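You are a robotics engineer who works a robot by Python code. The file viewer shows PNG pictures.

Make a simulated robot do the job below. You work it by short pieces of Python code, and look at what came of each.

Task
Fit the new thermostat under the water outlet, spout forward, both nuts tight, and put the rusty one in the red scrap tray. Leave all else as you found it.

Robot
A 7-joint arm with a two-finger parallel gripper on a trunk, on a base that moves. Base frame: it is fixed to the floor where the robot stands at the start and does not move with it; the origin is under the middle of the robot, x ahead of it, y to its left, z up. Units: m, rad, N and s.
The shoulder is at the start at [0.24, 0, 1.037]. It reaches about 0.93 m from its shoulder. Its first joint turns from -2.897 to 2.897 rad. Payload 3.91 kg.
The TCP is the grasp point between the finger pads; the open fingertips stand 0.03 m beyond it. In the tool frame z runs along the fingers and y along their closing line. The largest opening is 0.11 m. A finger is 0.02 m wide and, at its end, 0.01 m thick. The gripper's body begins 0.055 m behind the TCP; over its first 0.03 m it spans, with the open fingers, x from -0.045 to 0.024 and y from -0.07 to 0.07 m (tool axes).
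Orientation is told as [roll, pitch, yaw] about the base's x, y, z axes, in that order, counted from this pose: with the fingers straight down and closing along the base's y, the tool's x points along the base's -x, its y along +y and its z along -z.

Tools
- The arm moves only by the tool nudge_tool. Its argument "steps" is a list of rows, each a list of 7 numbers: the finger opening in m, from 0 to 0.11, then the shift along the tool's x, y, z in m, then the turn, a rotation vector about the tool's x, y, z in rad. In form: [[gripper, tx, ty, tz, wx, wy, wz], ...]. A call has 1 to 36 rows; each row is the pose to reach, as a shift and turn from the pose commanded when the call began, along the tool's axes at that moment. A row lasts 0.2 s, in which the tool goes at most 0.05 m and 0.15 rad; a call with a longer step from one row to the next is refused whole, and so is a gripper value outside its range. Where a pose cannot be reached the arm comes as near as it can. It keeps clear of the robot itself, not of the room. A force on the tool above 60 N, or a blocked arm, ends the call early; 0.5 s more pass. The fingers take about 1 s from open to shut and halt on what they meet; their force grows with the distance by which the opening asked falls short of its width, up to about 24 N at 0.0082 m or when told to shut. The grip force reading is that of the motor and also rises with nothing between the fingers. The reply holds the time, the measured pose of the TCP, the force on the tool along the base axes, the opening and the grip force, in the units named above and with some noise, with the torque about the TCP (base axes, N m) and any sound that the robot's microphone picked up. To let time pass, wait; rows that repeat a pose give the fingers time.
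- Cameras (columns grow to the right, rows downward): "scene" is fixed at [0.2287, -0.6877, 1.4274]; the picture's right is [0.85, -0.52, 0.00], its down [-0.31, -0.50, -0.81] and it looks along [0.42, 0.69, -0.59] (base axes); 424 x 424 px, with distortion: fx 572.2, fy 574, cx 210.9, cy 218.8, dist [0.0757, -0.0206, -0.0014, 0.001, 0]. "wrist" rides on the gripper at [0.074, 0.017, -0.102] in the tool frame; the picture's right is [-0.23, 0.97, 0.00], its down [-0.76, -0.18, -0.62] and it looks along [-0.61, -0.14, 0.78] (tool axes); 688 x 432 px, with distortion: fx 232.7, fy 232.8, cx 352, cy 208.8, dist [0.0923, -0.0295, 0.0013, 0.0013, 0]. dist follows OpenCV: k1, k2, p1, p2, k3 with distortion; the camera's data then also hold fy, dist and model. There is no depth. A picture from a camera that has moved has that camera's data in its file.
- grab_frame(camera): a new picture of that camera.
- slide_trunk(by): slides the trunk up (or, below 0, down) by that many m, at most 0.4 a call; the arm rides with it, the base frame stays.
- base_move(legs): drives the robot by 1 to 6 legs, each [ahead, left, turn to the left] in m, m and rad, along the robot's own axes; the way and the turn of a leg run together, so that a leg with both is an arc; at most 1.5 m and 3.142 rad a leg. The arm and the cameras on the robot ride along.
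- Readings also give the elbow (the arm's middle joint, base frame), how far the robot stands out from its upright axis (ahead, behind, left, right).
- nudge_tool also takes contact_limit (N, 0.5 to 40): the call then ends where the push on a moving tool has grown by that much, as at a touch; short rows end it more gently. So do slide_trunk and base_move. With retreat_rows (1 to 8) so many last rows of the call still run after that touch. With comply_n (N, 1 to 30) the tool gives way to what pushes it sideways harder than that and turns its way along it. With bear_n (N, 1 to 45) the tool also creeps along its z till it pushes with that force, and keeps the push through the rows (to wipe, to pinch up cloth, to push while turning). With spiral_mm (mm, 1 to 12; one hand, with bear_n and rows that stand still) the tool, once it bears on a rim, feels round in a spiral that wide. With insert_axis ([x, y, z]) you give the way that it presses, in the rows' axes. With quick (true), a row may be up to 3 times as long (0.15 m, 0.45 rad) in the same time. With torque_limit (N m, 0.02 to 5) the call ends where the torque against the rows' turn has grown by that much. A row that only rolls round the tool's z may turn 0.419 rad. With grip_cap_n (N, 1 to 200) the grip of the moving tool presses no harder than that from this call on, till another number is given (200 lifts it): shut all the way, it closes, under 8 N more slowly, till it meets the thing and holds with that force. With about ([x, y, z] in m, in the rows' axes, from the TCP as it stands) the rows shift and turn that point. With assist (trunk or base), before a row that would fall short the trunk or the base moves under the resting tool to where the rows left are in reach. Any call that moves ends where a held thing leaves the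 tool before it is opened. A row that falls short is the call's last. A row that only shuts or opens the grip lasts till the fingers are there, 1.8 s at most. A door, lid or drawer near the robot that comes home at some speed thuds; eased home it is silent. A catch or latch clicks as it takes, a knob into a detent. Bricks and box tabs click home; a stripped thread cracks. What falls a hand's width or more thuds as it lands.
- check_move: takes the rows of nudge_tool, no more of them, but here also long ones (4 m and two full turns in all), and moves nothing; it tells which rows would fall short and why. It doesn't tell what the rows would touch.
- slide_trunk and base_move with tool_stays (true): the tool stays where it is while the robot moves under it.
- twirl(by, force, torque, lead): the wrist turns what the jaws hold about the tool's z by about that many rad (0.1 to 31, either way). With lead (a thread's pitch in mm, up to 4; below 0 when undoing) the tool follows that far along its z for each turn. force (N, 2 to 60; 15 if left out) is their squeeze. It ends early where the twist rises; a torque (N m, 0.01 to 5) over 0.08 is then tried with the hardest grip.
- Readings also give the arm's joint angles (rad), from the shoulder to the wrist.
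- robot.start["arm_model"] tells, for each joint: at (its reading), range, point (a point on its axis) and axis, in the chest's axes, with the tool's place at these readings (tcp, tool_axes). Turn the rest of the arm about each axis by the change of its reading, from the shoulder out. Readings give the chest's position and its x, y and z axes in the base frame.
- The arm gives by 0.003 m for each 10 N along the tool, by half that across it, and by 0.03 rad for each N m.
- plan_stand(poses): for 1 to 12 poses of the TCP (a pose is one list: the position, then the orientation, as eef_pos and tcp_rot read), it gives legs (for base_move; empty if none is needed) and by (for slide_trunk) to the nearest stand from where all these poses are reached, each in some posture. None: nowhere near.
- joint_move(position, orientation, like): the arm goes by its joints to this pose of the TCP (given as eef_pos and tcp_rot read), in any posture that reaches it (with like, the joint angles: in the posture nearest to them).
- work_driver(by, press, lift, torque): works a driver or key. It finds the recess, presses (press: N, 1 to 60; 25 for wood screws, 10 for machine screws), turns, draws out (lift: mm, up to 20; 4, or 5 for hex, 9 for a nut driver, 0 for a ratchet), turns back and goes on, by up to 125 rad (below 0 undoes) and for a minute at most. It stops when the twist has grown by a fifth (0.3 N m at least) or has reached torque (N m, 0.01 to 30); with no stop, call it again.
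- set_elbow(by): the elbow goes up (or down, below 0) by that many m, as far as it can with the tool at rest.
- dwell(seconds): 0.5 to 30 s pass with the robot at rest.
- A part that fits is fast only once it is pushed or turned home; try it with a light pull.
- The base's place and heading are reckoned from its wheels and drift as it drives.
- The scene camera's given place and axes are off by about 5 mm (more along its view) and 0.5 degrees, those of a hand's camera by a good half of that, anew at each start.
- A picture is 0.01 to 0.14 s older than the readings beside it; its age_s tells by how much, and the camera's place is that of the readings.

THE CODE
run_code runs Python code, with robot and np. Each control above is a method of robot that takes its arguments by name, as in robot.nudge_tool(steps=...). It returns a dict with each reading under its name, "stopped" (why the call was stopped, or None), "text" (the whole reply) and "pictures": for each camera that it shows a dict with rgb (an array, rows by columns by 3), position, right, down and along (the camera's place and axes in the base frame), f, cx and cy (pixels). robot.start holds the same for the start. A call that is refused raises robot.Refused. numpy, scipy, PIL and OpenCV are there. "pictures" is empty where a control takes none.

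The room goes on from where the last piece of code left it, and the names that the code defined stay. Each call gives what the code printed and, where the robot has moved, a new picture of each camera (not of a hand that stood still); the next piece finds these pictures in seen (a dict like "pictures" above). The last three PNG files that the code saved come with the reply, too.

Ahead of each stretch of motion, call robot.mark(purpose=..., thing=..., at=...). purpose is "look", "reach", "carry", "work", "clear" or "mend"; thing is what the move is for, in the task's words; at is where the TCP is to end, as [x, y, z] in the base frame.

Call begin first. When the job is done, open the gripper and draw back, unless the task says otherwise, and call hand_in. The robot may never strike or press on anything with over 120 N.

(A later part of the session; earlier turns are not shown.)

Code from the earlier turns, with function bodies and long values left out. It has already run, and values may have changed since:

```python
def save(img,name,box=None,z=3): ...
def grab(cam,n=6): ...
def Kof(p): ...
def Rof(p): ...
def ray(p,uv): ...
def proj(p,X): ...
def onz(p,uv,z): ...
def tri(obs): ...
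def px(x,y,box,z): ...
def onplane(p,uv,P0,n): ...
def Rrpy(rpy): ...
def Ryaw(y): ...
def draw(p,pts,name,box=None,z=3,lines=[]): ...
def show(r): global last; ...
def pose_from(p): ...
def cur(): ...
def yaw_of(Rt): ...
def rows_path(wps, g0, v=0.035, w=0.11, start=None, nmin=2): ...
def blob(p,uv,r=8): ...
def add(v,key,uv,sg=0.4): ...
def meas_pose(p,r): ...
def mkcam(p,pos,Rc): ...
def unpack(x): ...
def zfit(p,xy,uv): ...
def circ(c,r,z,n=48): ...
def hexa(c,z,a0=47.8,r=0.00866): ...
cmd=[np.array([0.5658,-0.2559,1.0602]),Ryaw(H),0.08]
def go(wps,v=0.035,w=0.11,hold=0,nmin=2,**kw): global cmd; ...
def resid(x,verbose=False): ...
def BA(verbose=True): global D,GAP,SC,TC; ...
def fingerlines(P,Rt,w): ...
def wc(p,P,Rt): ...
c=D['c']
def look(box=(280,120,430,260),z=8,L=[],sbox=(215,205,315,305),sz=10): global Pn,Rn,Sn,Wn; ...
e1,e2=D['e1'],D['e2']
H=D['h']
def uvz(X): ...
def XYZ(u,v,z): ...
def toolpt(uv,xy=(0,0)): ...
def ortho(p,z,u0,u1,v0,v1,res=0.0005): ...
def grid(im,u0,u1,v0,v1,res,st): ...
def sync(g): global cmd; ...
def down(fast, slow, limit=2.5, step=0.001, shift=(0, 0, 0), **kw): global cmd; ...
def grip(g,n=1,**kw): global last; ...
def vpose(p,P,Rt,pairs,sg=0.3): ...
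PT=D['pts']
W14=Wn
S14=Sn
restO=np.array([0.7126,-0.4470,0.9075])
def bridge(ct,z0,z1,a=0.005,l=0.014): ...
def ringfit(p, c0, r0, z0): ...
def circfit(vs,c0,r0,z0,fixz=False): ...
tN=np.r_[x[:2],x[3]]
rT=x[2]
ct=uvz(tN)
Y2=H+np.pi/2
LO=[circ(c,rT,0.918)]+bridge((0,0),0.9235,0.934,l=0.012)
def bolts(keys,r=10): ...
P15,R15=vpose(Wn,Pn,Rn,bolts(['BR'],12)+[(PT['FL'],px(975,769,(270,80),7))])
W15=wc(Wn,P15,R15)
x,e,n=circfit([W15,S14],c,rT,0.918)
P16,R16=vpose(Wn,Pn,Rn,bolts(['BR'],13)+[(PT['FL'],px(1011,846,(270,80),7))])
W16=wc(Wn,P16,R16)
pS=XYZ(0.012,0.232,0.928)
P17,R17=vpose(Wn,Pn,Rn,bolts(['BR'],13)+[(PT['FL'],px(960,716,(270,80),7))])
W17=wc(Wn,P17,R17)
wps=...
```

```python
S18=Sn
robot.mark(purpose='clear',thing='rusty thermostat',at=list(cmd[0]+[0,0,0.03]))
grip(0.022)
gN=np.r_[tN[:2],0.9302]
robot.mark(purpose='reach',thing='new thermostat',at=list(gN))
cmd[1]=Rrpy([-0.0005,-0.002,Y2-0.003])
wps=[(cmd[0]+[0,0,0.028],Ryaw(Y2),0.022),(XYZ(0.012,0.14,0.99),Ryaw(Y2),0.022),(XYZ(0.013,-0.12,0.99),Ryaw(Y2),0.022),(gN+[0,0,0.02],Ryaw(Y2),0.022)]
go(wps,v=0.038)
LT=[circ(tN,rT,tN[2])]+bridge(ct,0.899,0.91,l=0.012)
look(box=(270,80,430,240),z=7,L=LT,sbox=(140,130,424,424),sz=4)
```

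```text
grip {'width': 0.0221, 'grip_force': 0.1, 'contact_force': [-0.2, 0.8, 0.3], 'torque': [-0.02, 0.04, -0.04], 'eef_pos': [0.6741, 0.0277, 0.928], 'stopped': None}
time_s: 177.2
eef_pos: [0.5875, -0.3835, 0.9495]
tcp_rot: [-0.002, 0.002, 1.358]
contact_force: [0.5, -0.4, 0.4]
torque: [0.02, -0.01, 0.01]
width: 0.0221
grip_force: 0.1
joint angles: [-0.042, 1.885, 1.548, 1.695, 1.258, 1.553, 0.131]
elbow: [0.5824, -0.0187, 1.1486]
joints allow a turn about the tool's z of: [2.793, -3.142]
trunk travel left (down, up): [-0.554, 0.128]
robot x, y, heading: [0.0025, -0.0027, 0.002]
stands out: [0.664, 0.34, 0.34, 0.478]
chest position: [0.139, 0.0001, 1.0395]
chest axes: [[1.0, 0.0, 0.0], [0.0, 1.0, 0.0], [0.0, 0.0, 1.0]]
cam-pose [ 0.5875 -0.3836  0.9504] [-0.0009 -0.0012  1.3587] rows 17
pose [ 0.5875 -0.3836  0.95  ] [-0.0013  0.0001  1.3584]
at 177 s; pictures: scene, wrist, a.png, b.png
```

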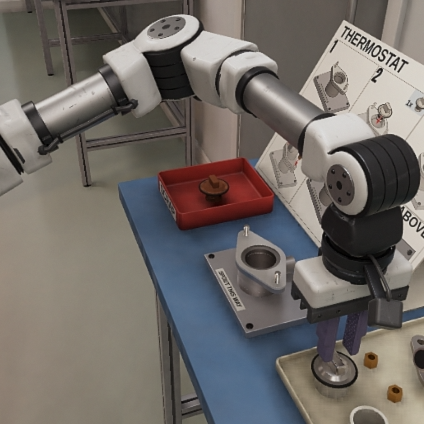

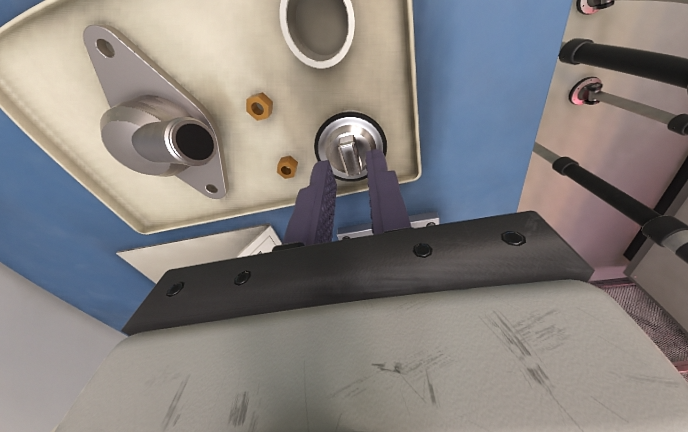

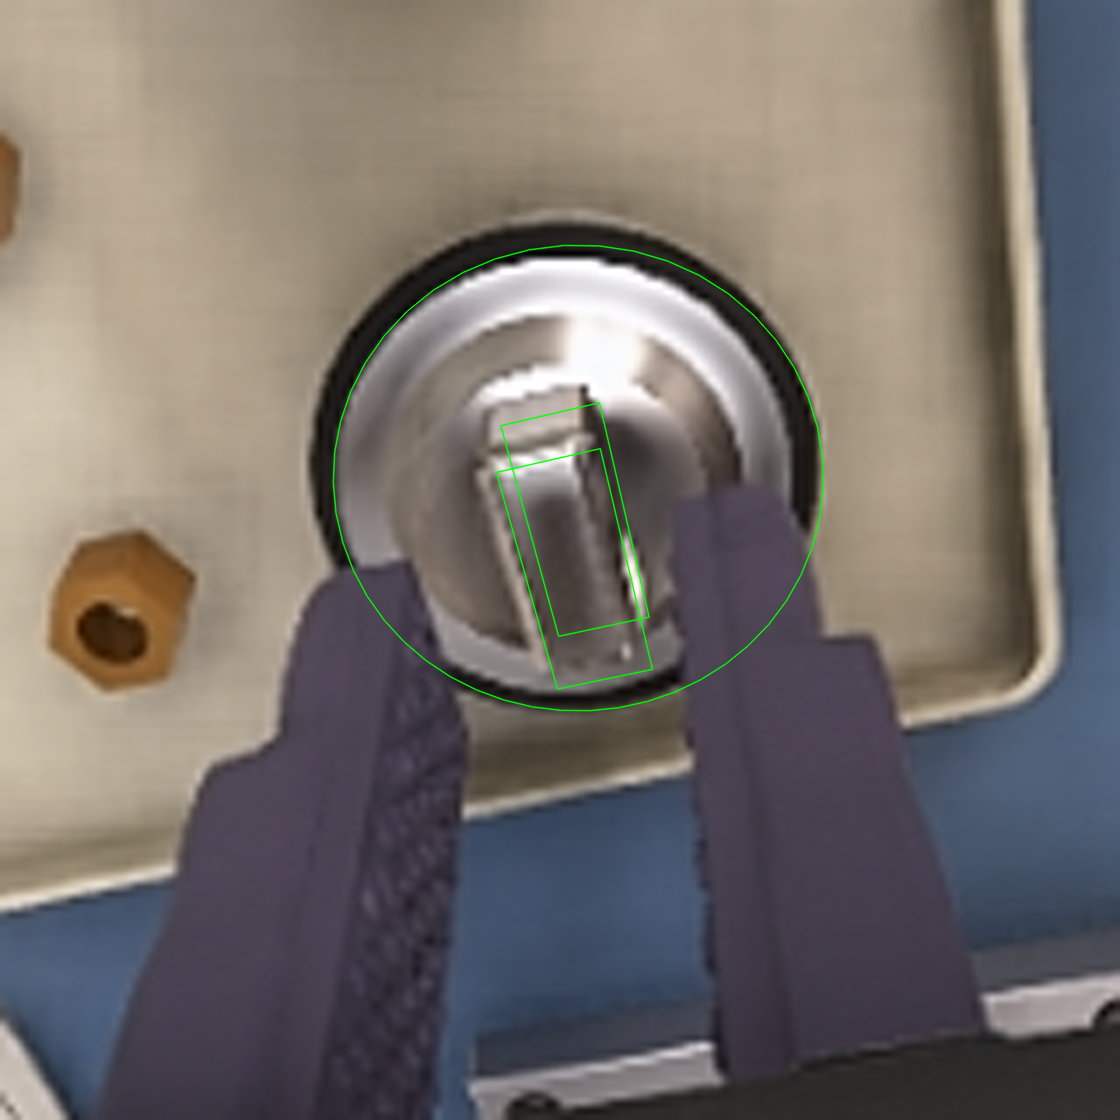

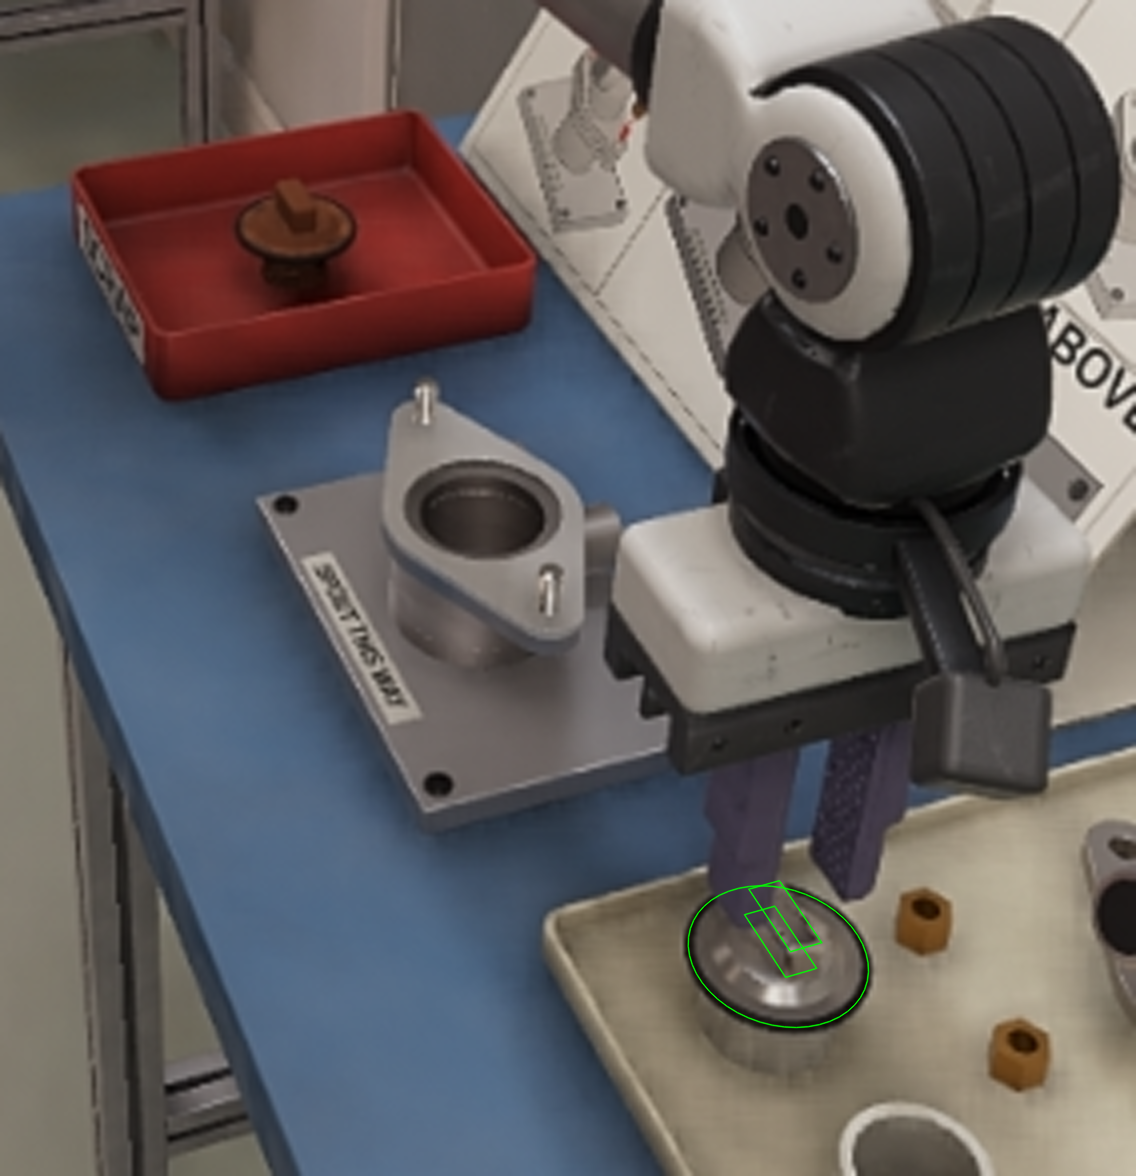

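```python
x,e,n=circfit([Wn],tN,rT,tN[2],True);print(x,e,n)
P19=Pn-np.r_[x[:2]-tN[:2],0];print(P19,cmd[0]);W19=wc(Wn,P19,Rn);S19=Sn
cmd[0]=(cmd[0]+P19)/2
go([(gN,Ryaw(Y2),0.018)],contact_limit=6)
grip(0.0,2)
look(box=(270,80,430,240),z=7,sbox=(290,290,424,424),sz=8)
def ring_in_tool(p,z=0.0369):
    q=dict(TC,rgb=p['rgb']); return circfit([q],(0,0),rT,z,True)
print(ring_in_tool(Wn),ring_in_tool(W17))
```

```text
[ 0.5873 -0.3844  0.0253  0.8933] 5.571370278895267e-05 49
[ 0.5866 -0.3822  0.95  ] [ 0.5865 -0.383   0.9502]
time_s: 178.4
eef_pos: [0.5872, -0.3843, 0.931]
tcp_rot: [0.0, 0.002, 1.358]
contact_force: [0.4, -0.5, -0.7]
torque: [-0.04, -0.03, -0.01]
width: 0.0193
grip_force: 0.2
joint angles: [-0.038, 1.861, 1.576, 1.709, 1.285, 1.525, 0.122]
elbow: [0.5886, -0.0219, 1.1404]
joints allow a turn about the tool's z of: [2.793, -3.142]
trunk travel left (down, up): [-0.554, 0.128]
robot x, y, heading: [0.0025, -0.0027, 0.002]
stands out: [0.665, 0.34, 0.34, 0.479]
chest position: [0.1391, 0.0001, 1.0395]
chest axes: [[1.0, 0.0, -0.0001], [0.0, 1.0, 0.0], [0.0001, 0.0, 1.0]]
cam-pose [ 0.5869 -0.3844  0.9306] [-0.0019  0.0002  1.3567] rows 2
grip {'width': 0.0107, 'grip_force': 23.6, 'contact_force': [-0.2, -0.1, 0.3], 'torque': [0.0, -0.04, 0.0], 'eef_pos': [0.5873, -0.3842, 0.9312], 'stopped': None}
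pose [ 0.5872 -0.3842  0.931 ] [-0.0026  0.0009  1.3573]
(array([-0.0005,  0.0003,  0.0254,  0.0369]), np.float64(7.624887923927959e-05), 44) (array([0.0001, 0.0004, 0.0257, 0.0369]), np.float64(0.0003370075345426951), 42)
at 179 s; pictures: scene, wrist, a.png, b.png
```

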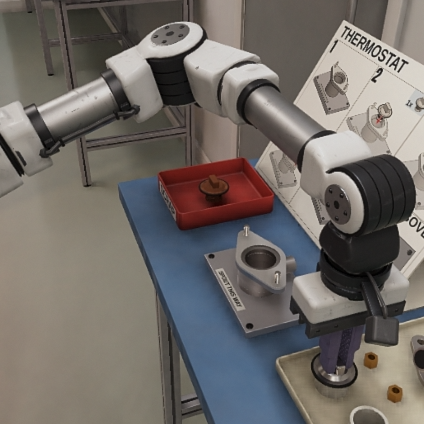

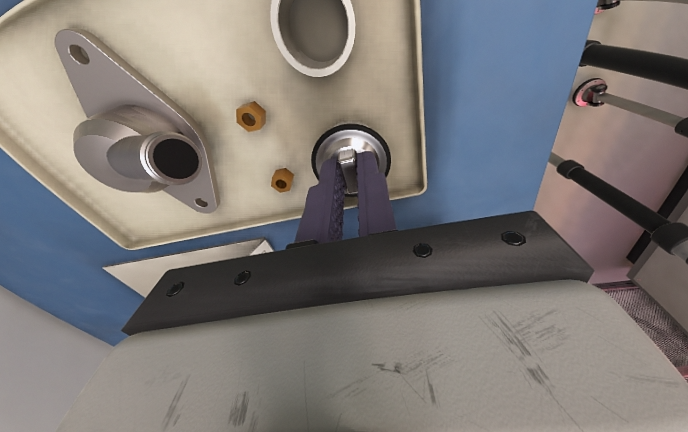

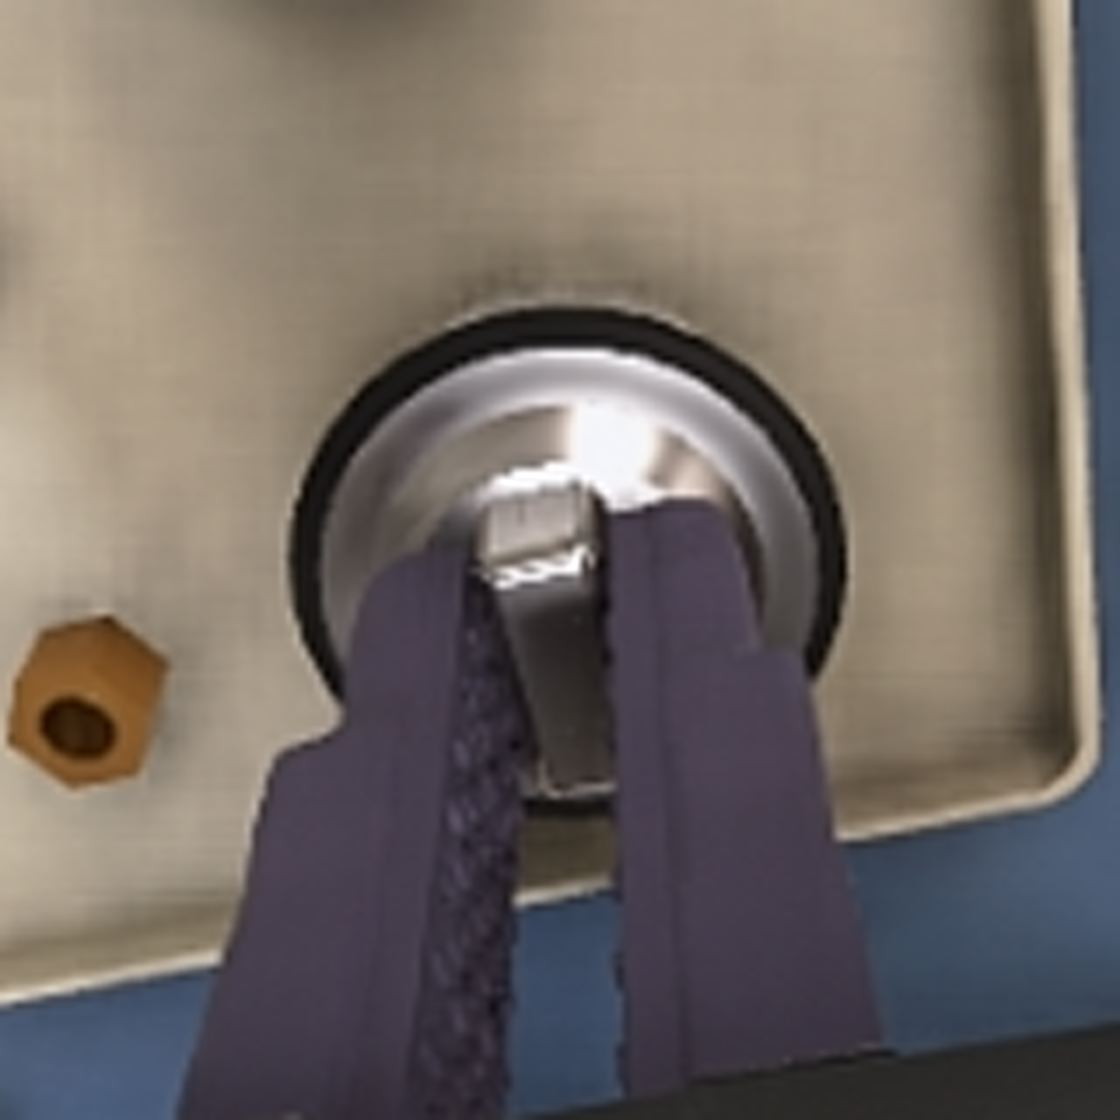

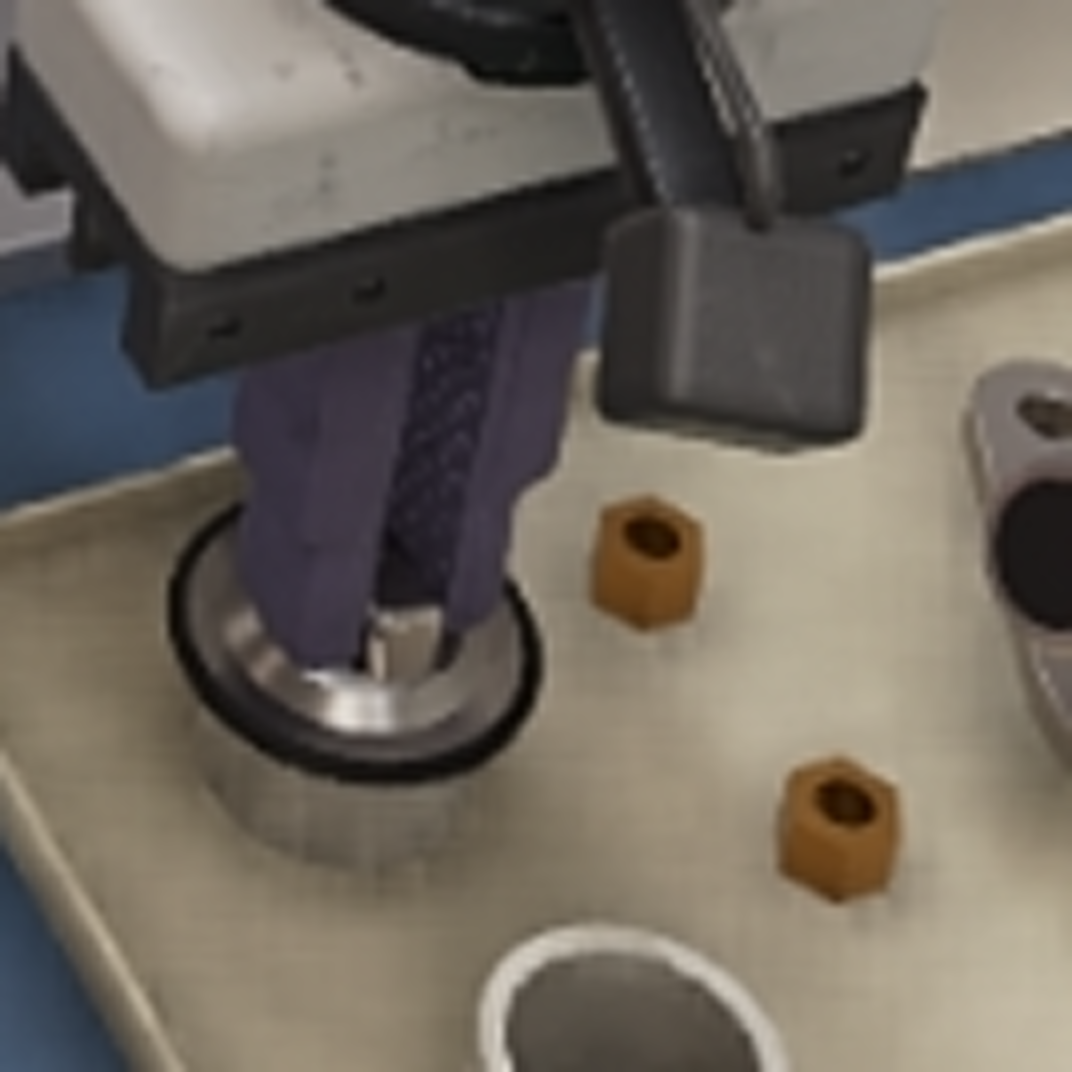

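```python
W20=Wn;S20=Sn;P20,R20=Pn,Rn
robot.mark(purpose='carry',thing='new thermostat',at=list(XYZ(0,0,0.955)))
wps=[(cmd[0]+[0,0,0.036],Ryaw(Y2),0.0),(XYZ(0.009,-0.125,1.012),Ryaw(Y2),0.0),(XYZ(0.002,-0.03,1.016),Ryaw(Y2),0.0),(XYZ(0,0,0.992),Ryaw(Y2),0.0),(XYZ(0,0,0.966),Ryaw(Y2),0.0)]
go(wps,v=0.02)
Ls=[circ(c,.0277,0.9187)]
look(box=(270,80,430,240),z=7,L=Ls)
P21,R21=vpose(Wn,Pn,Rn,bolts(['BR'],13)+bolts(['FL'],7));print(yaw_of(R21),ring_in_tool(Wn))
```

```text
time_s: 183.7
eef_pos: [0.6128, -0.1968, 0.9666]
tcp_rot: [-0.002, 0.002, 1.358]
contact_force: [0.2, 0.0, -0.8]
torque: [-0.01, -0.01, -0.01]
width: 0.0107
grip_force: 23.9
joint angles: [-0.579, 1.861, 1.388, 2.026, 1.232, 1.602, 0.305]
elbow: [0.5479, 0.1584, 1.1504]
joints allow a turn about the tool's z of: [2.793, -3.316]
trunk travel left (down, up): [-0.554, 0.128]
robot x, y, heading: [0.0025, -0.0027, 0.002]
stands out: [0.672, 0.34, 0.34, 0.34]
chest position: [0.139, 0.0001, 1.0395]
chest axes: [[1.0, 0.0, 0.0], [0.0, 1.0, 0.0], [0.0, 0.0, 1.0]]
cam-pose [ 0.6124 -0.1972  0.9666] [-0.0017 -0.0003  1.3539] rows 19
pose [ 0.6126 -0.197   0.9666] [-0.0018  0.0006  1.3556]
vpose [ 0.6124 -0.1963  0.967 ] res [0.01 0.01 0.07 0.13]
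[-0.0017  0.0003  1.3555] (array([-0.0003,  0.0003,  0.0253,  0.0369]), np.float64(9.069105845023809e-05), 44)
at 184 s; pictures: scene, wrist, a.png, b.png
```

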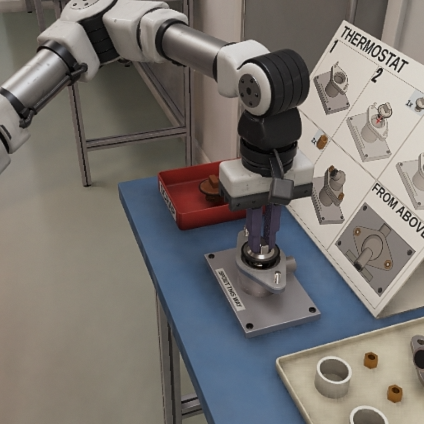

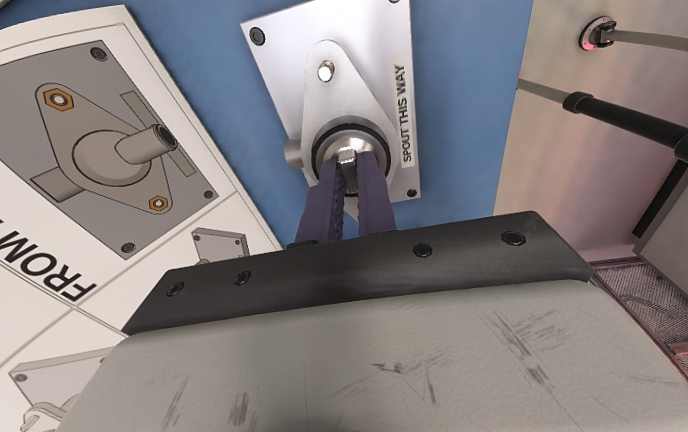

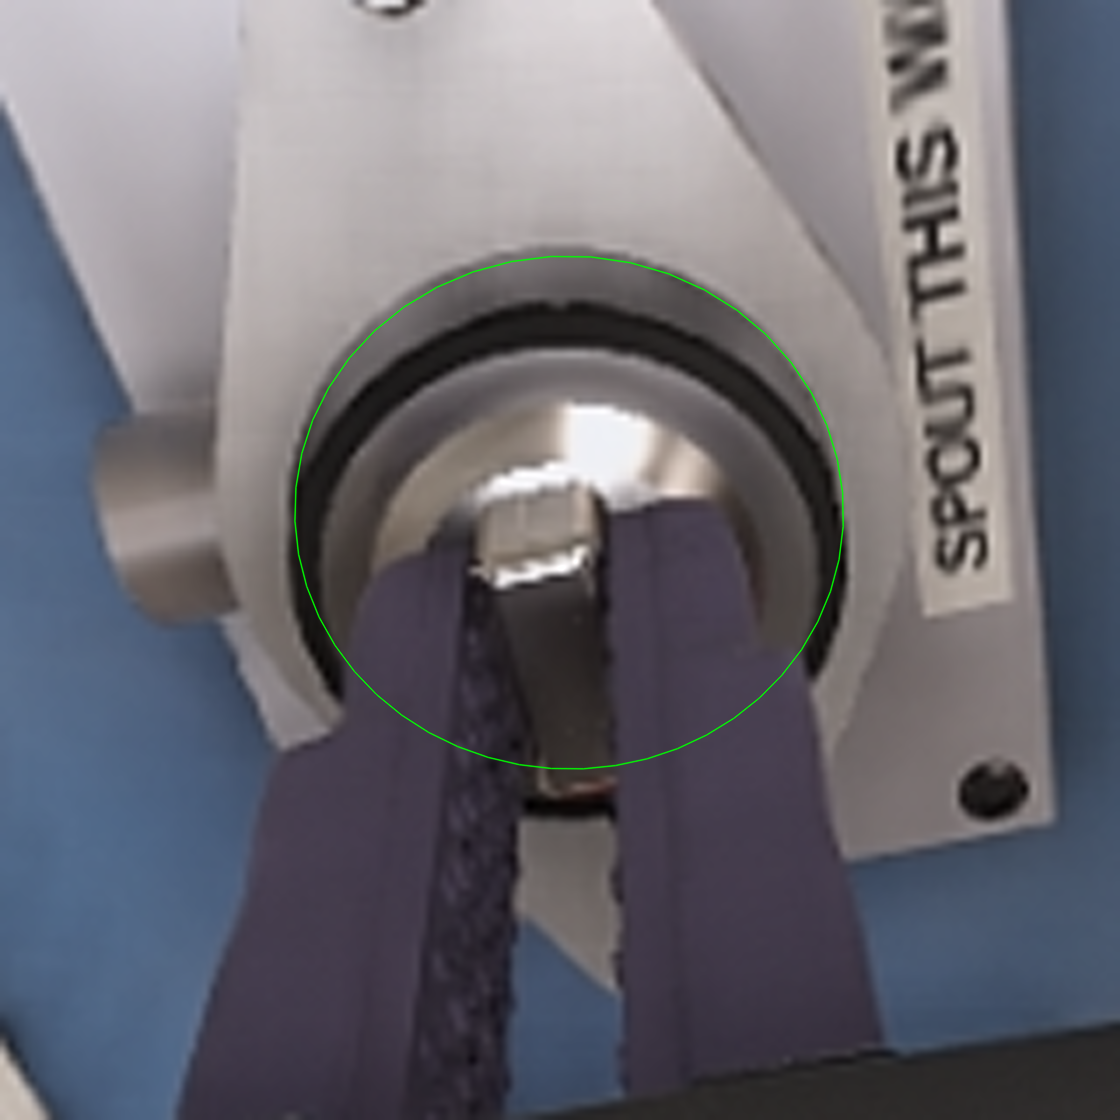

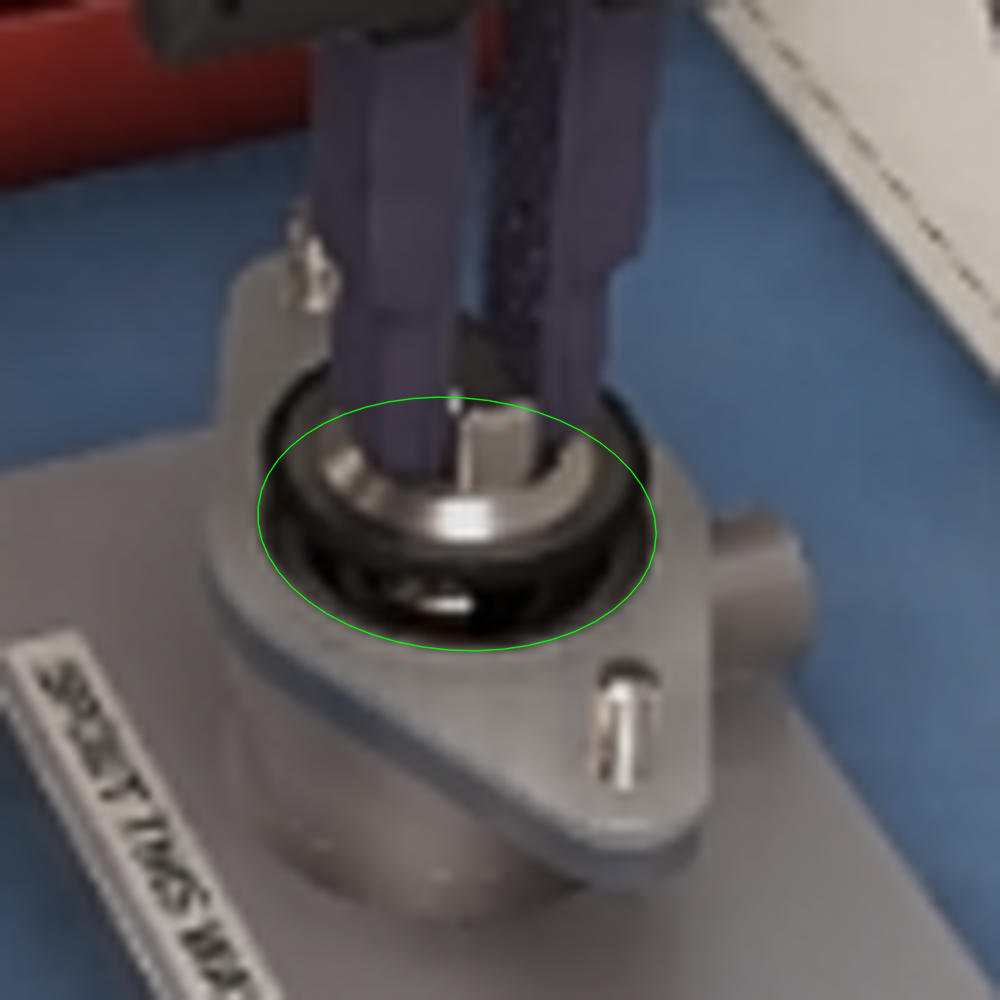

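```python
down(0.006,0.010,limit=4,shift=(0,-0.0006,0))
look(box=(270,80,430,240),z=7)
P22,R22=vpose(Wn,Pn,Rn,bolts(['BR'],13)+bolts(['FL'],7));print(yaw_of(R22),ring_in_tool(Wn))
print([ (blob(Wn,proj(Wn,PT[k])[0],r)[0],blob(W16,proj(W16,PT[k])[0],r)[0]) for k,r in(('BR',13),('FL',7))])
```

```text
time_s: 186.4
eef_pos: [0.6127, -0.1969, 0.9552]
tcp_rot: [-0.002, 0.002, 1.358]
contact_force: [-0.8, 0.3, 0.1]
torque: [-0.02, -0.03, 0.02]
width: 0.0106
grip_force: 24.1
joint angles: [-0.576, 1.848, 1.41, 2.035, 1.253, 1.587, 0.3]
elbow: [0.5474, 0.1606, 1.1427]
joints allow a turn about the tool's z of: [2.793, -3.316]
trunk travel left (down, up): [-0.554, 0.128]
robot x, y, heading: [0.0025, -0.0027, 0.002]
stands out: [0.673, 0.34, 0.34, 0.34]
chest position: [0.139, 0.0001, 1.0395]
chest axes: [[1.0, 0.0, 0.0], [0.0, 1.0, 0.0], [0.0, 0.0, 1.0]]
stopped in row 11: the force on the tool changed by as much as was asked; the commanded pose now lies on the row's line, as far along as the tool got
cmd [ 0.6125 -0.1973  0.9555]
pose [ 0.6131 -0.1971  0.9556] [-0.0025  0.0001  1.3567]
vpose [ 0.6129 -0.197   0.9552] res [ 0.11 -0.05 -0.12  0.03]
[-0.0024  0.      1.3563] (array([-0.0006,  0.0003,  0.0256,  0.0369]), np.float64(0.00014289209777538364), 45)
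[(array([252.6114,  37.9457]), array([252.0214,  38.247 ])), (array([414.6015, 200.0448]), array([413.617 , 200.9329]))]
at 186 s; pictures: scene, wrist, a.png, b.png
```

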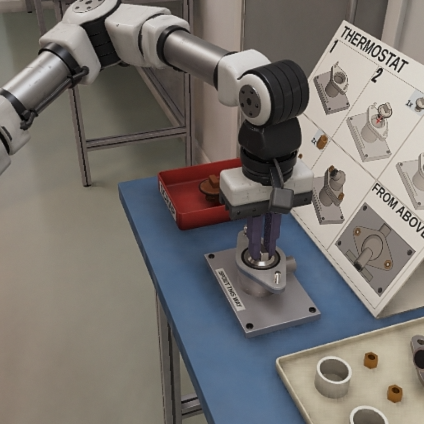

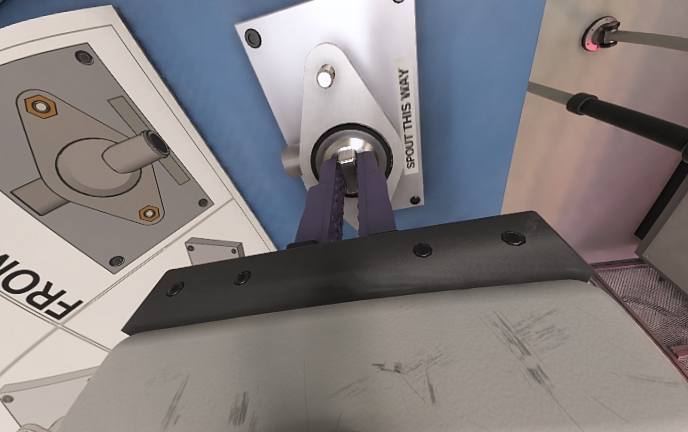

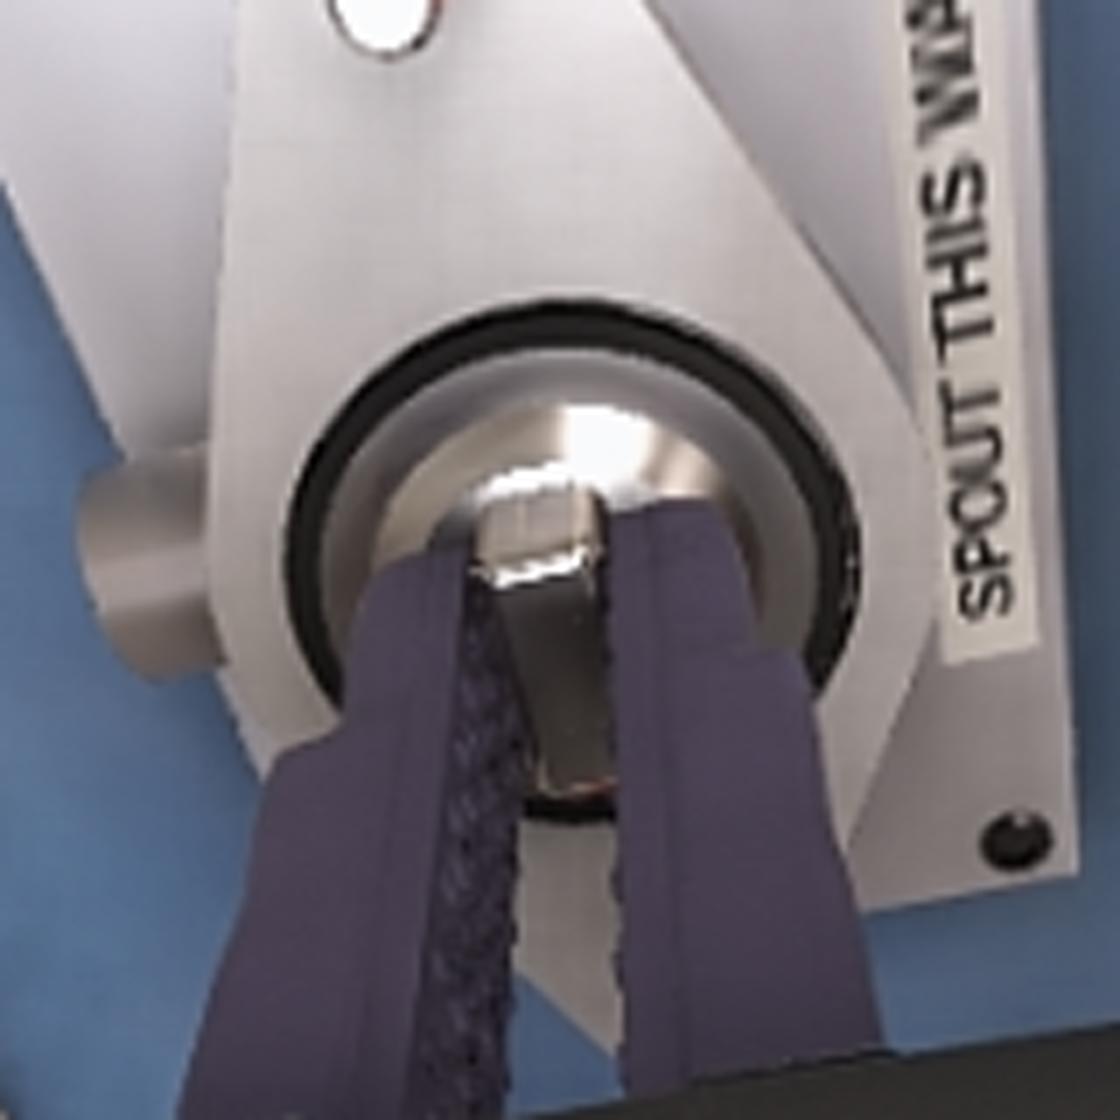

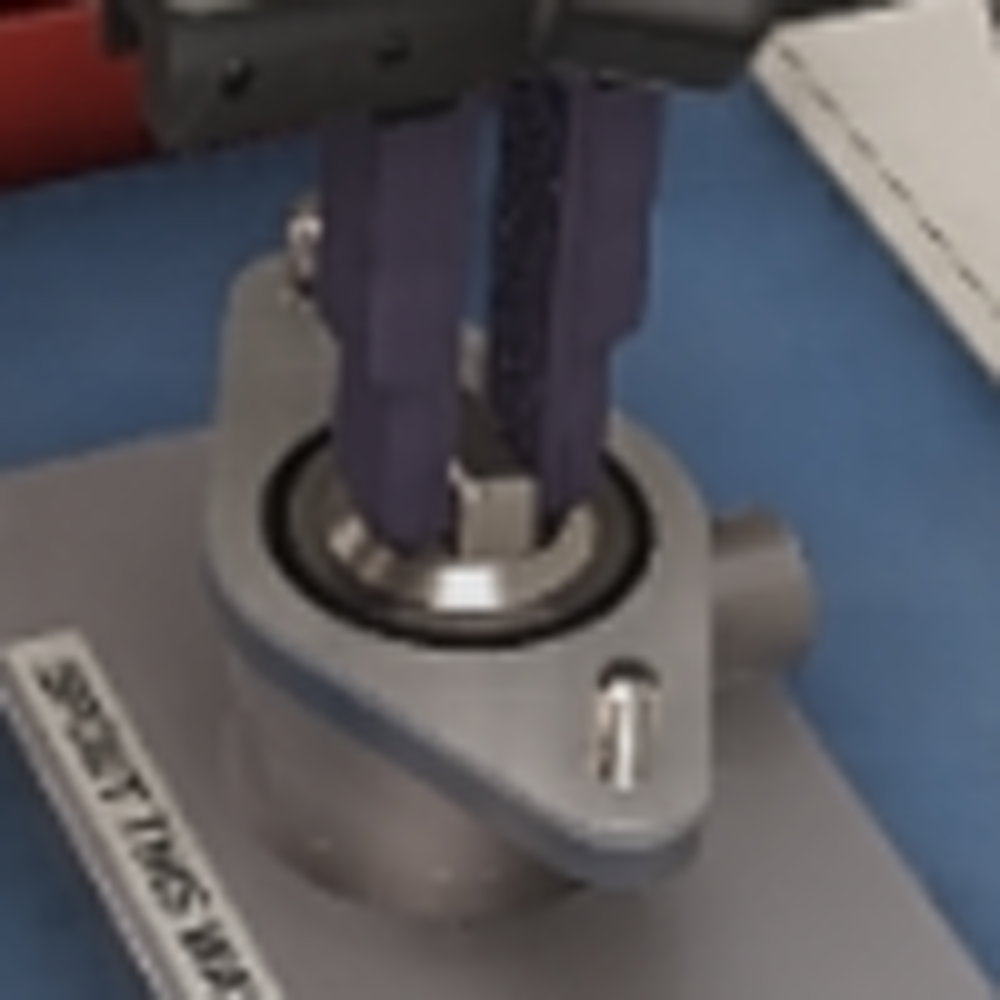

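```python
robot.mark(purpose='clear',thing='new thermostat',at=list(cmd[0]+[0,0,0.025]))
grip(0.022)
robot.mark(purpose='reach',thing='water outlet',at=list(restO))
RO=Rrpy([0.002,-0.0003,-0.2138])
cmd[1]=Rrpy([-0.0015,0.0003,Y2-0.001]);cmd[0]=np.array([0.6127,-0.1971,0.9554])
wps=[(cmd[0]+[0,0,0.022],Ryaw(Y2),0.022),(XYZ(0.03,-0.06,1.0),Ryaw(H+1.15),0.035),(XYZ(0.125,-0.205,0.985),Ryaw(H+0.2),0.064),(restO+[0,0,0.034],RO,0.066)]
go(wps,w=0.13)
LOo=[circ(restO,.026,0.8728),circ(restO+0.054*e2,.0047,0.8728),circ(restO-0.054*e2,.0047,0.8728)]
look(box=(200,30,520,260),z=4,L=LOo,sbox=(225,220,300,300),sz=12)
```

```text
grip {'width': 0.0223, 'grip_force': 0.1, 'contact_force': [-0.1, 0.7, 0.3], 'torque': [-0.01, -0.03, -0.02], 'eef_pos': [0.6127, -0.1969, 0.9552], 'stopped': None}
time_s: 191.1
eef_pos: [0.714, -0.4461, 0.9409]
tcp_rot: [-0.002, -0.004, -0.211]
contact_force: [-0.6, 0.0, 0.2]
torque: [0.02, -0.01, 0.03]
width: 0.0642
grip_force: 0.1
joint angles: [0.229, 1.73, 1.52, 1.042, 1.461, 1.691, 2.072]
elbow: [0.5767, -0.1162, 1.0984]
joints allow a turn about the tool's z of: [0.873, -5.061]
trunk travel left (down, up): [-0.554, 0.128]
robot x, y, heading: [0.0025, -0.0027, 0.002]
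stands out: [0.761, 0.34, 0.34, 0.507]
chest position: [0.139, 0.0001, 1.0395]
chest axes: [[1.0, 0.0, 0.0], [0.0, 1.0, 0.0], [0.0, 0.0, 1.0]]
cam-pose [ 0.7131 -0.448   0.9407] [-0.0001 -0.0023 -0.2119] rows 17
pose [ 0.7135 -0.4471  0.9408] [-0.0009 -0.003  -0.2115]
at 191 s; pictures: scene, wrist, a.png, b.png
```

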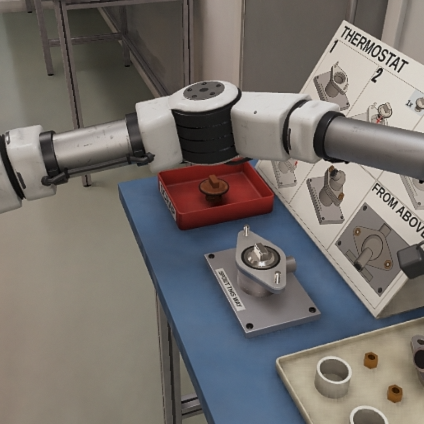

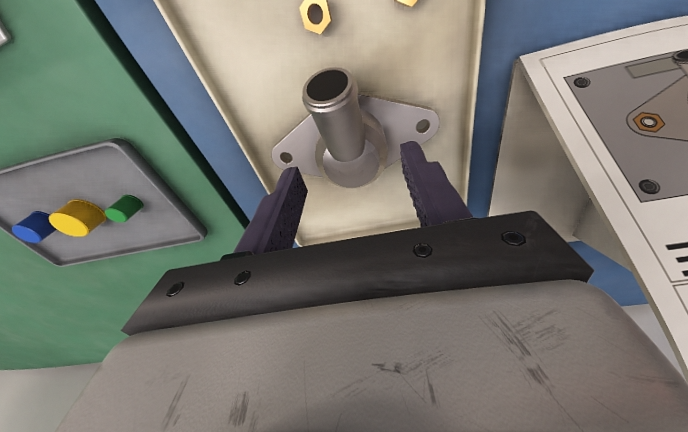

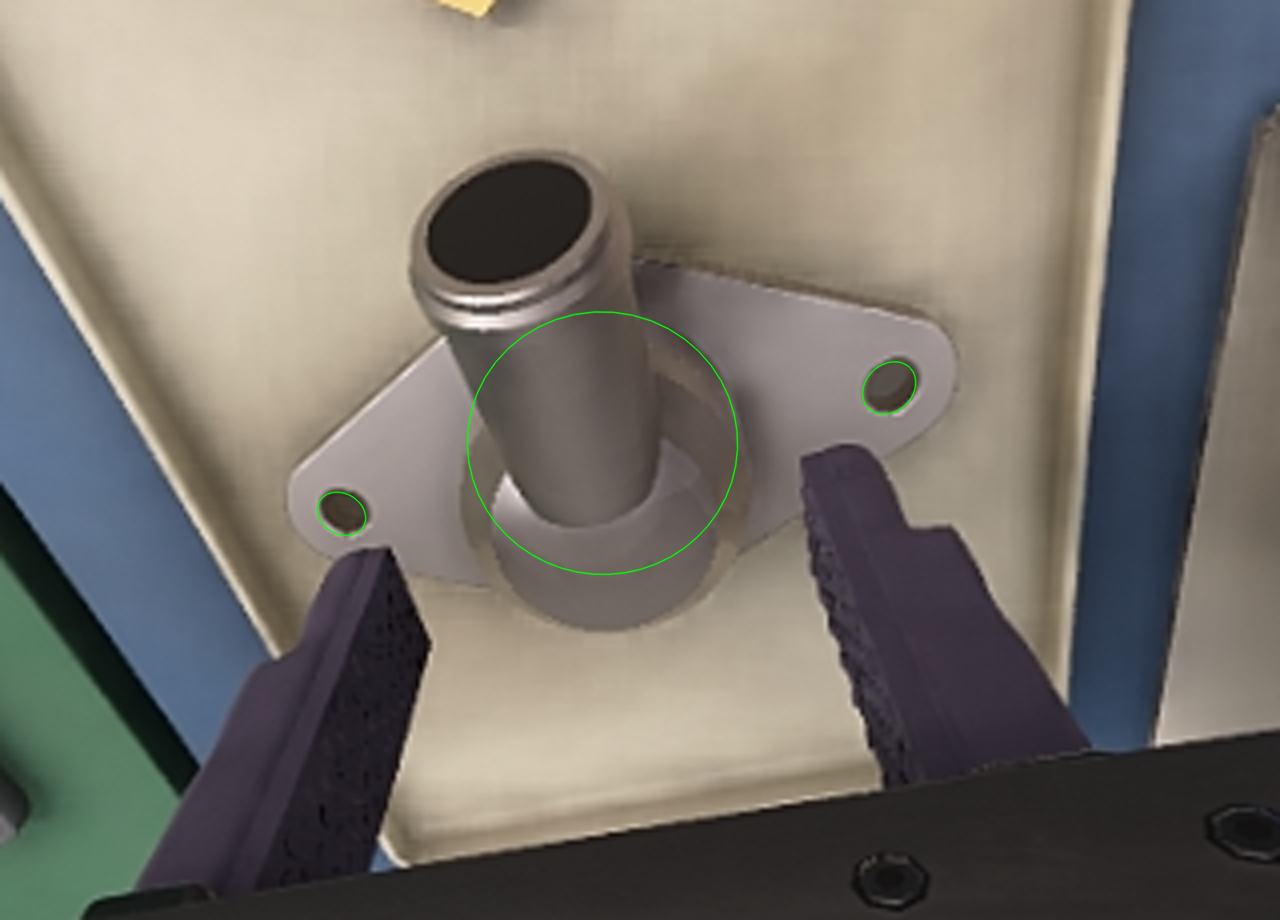

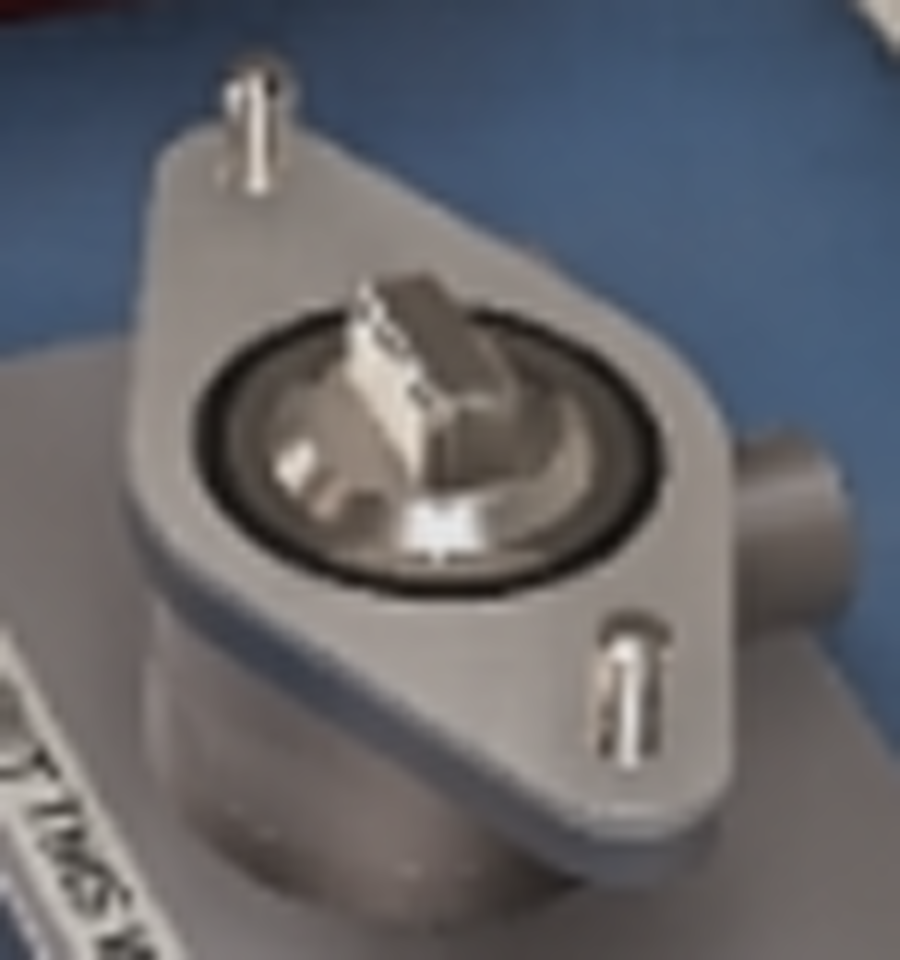

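```python
S23=Sn
print('new ring',uvz(np.r_[circfit([S23],c,rT,0.918,True)[0][:2],0.918]))
cmd[0]=np.array([0.7133,-0.4471,0.9411]);cmd[1]=Rrpy([-0.0005,-0.0025,-0.212])
go([(restO,RO,0.060)],contact_limit=6)
grip(0.0,2)
look(box=(200,30,520,260),z=4)
def holes(p): return np.array([blob(p,px(303,607,(200,30),4),13)[0],blob(p,px(938,469,(200,30),4),14)[0],blob(p,px(481,318,(200,30),4),40)[0]])
print(holes(Wn),holes(W14))
```

```text
new ring [0.0004 0.0002 0.918 ]
time_s: 192.8
eef_pos: [0.7135, -0.4467, 0.9072]
tcp_rot: [0.0, -0.003, -0.213]
contact_force: [0.7, -0.6, 0.7]
torque: [-0.02, 0.05, 0.03]
width: 0.061
grip_force: 0.1
joint angles: [0.215, 1.684, 1.545, 1.079, 1.484, 1.648, 2.058]
elbow: [0.5827, -0.1093, 1.0843]
joints allow a turn about the tool's z of: [0.873, -5.061]
trunk travel left (down, up): [-0.554, 0.128]
robot x, y, heading: [0.0025, -0.0027, 0.002]
stands out: [0.76, 0.34, 0.34, 0.506]
chest position: [0.1391, 0.0001, 1.0395]
chest axes: [[1.0, 0.0, -0.0001], [0.0, 1.0, 0.0001], [0.0001, -0.0001, 1.0]]
cam-pose [ 0.7115 -0.4468  0.9078] [ 0.002  -0.0018 -0.2134] rows 3
grip {'width': 0.0517, 'grip_force': 23.6, 'contact_force': [0.1, 0.2, -0.1], 'torque': [0.05, 0.05, -0.01], 'eef_pos': [0.7136, -0.4469, 0.9073], 'stopped': None}
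pose [ 0.7134 -0.4476  0.9072] [ 0.0015  0.0047 -0.2118]
[[275.1635 181.0979]
 [434.0367 147.1649]
 [319.7592 108.4721]] [[275.244  181.2778]
 [434.0269 146.9214]
 [319.6277 109.1969]]
at 194 s; pictures: scene, wrist, a.png, b.png
```

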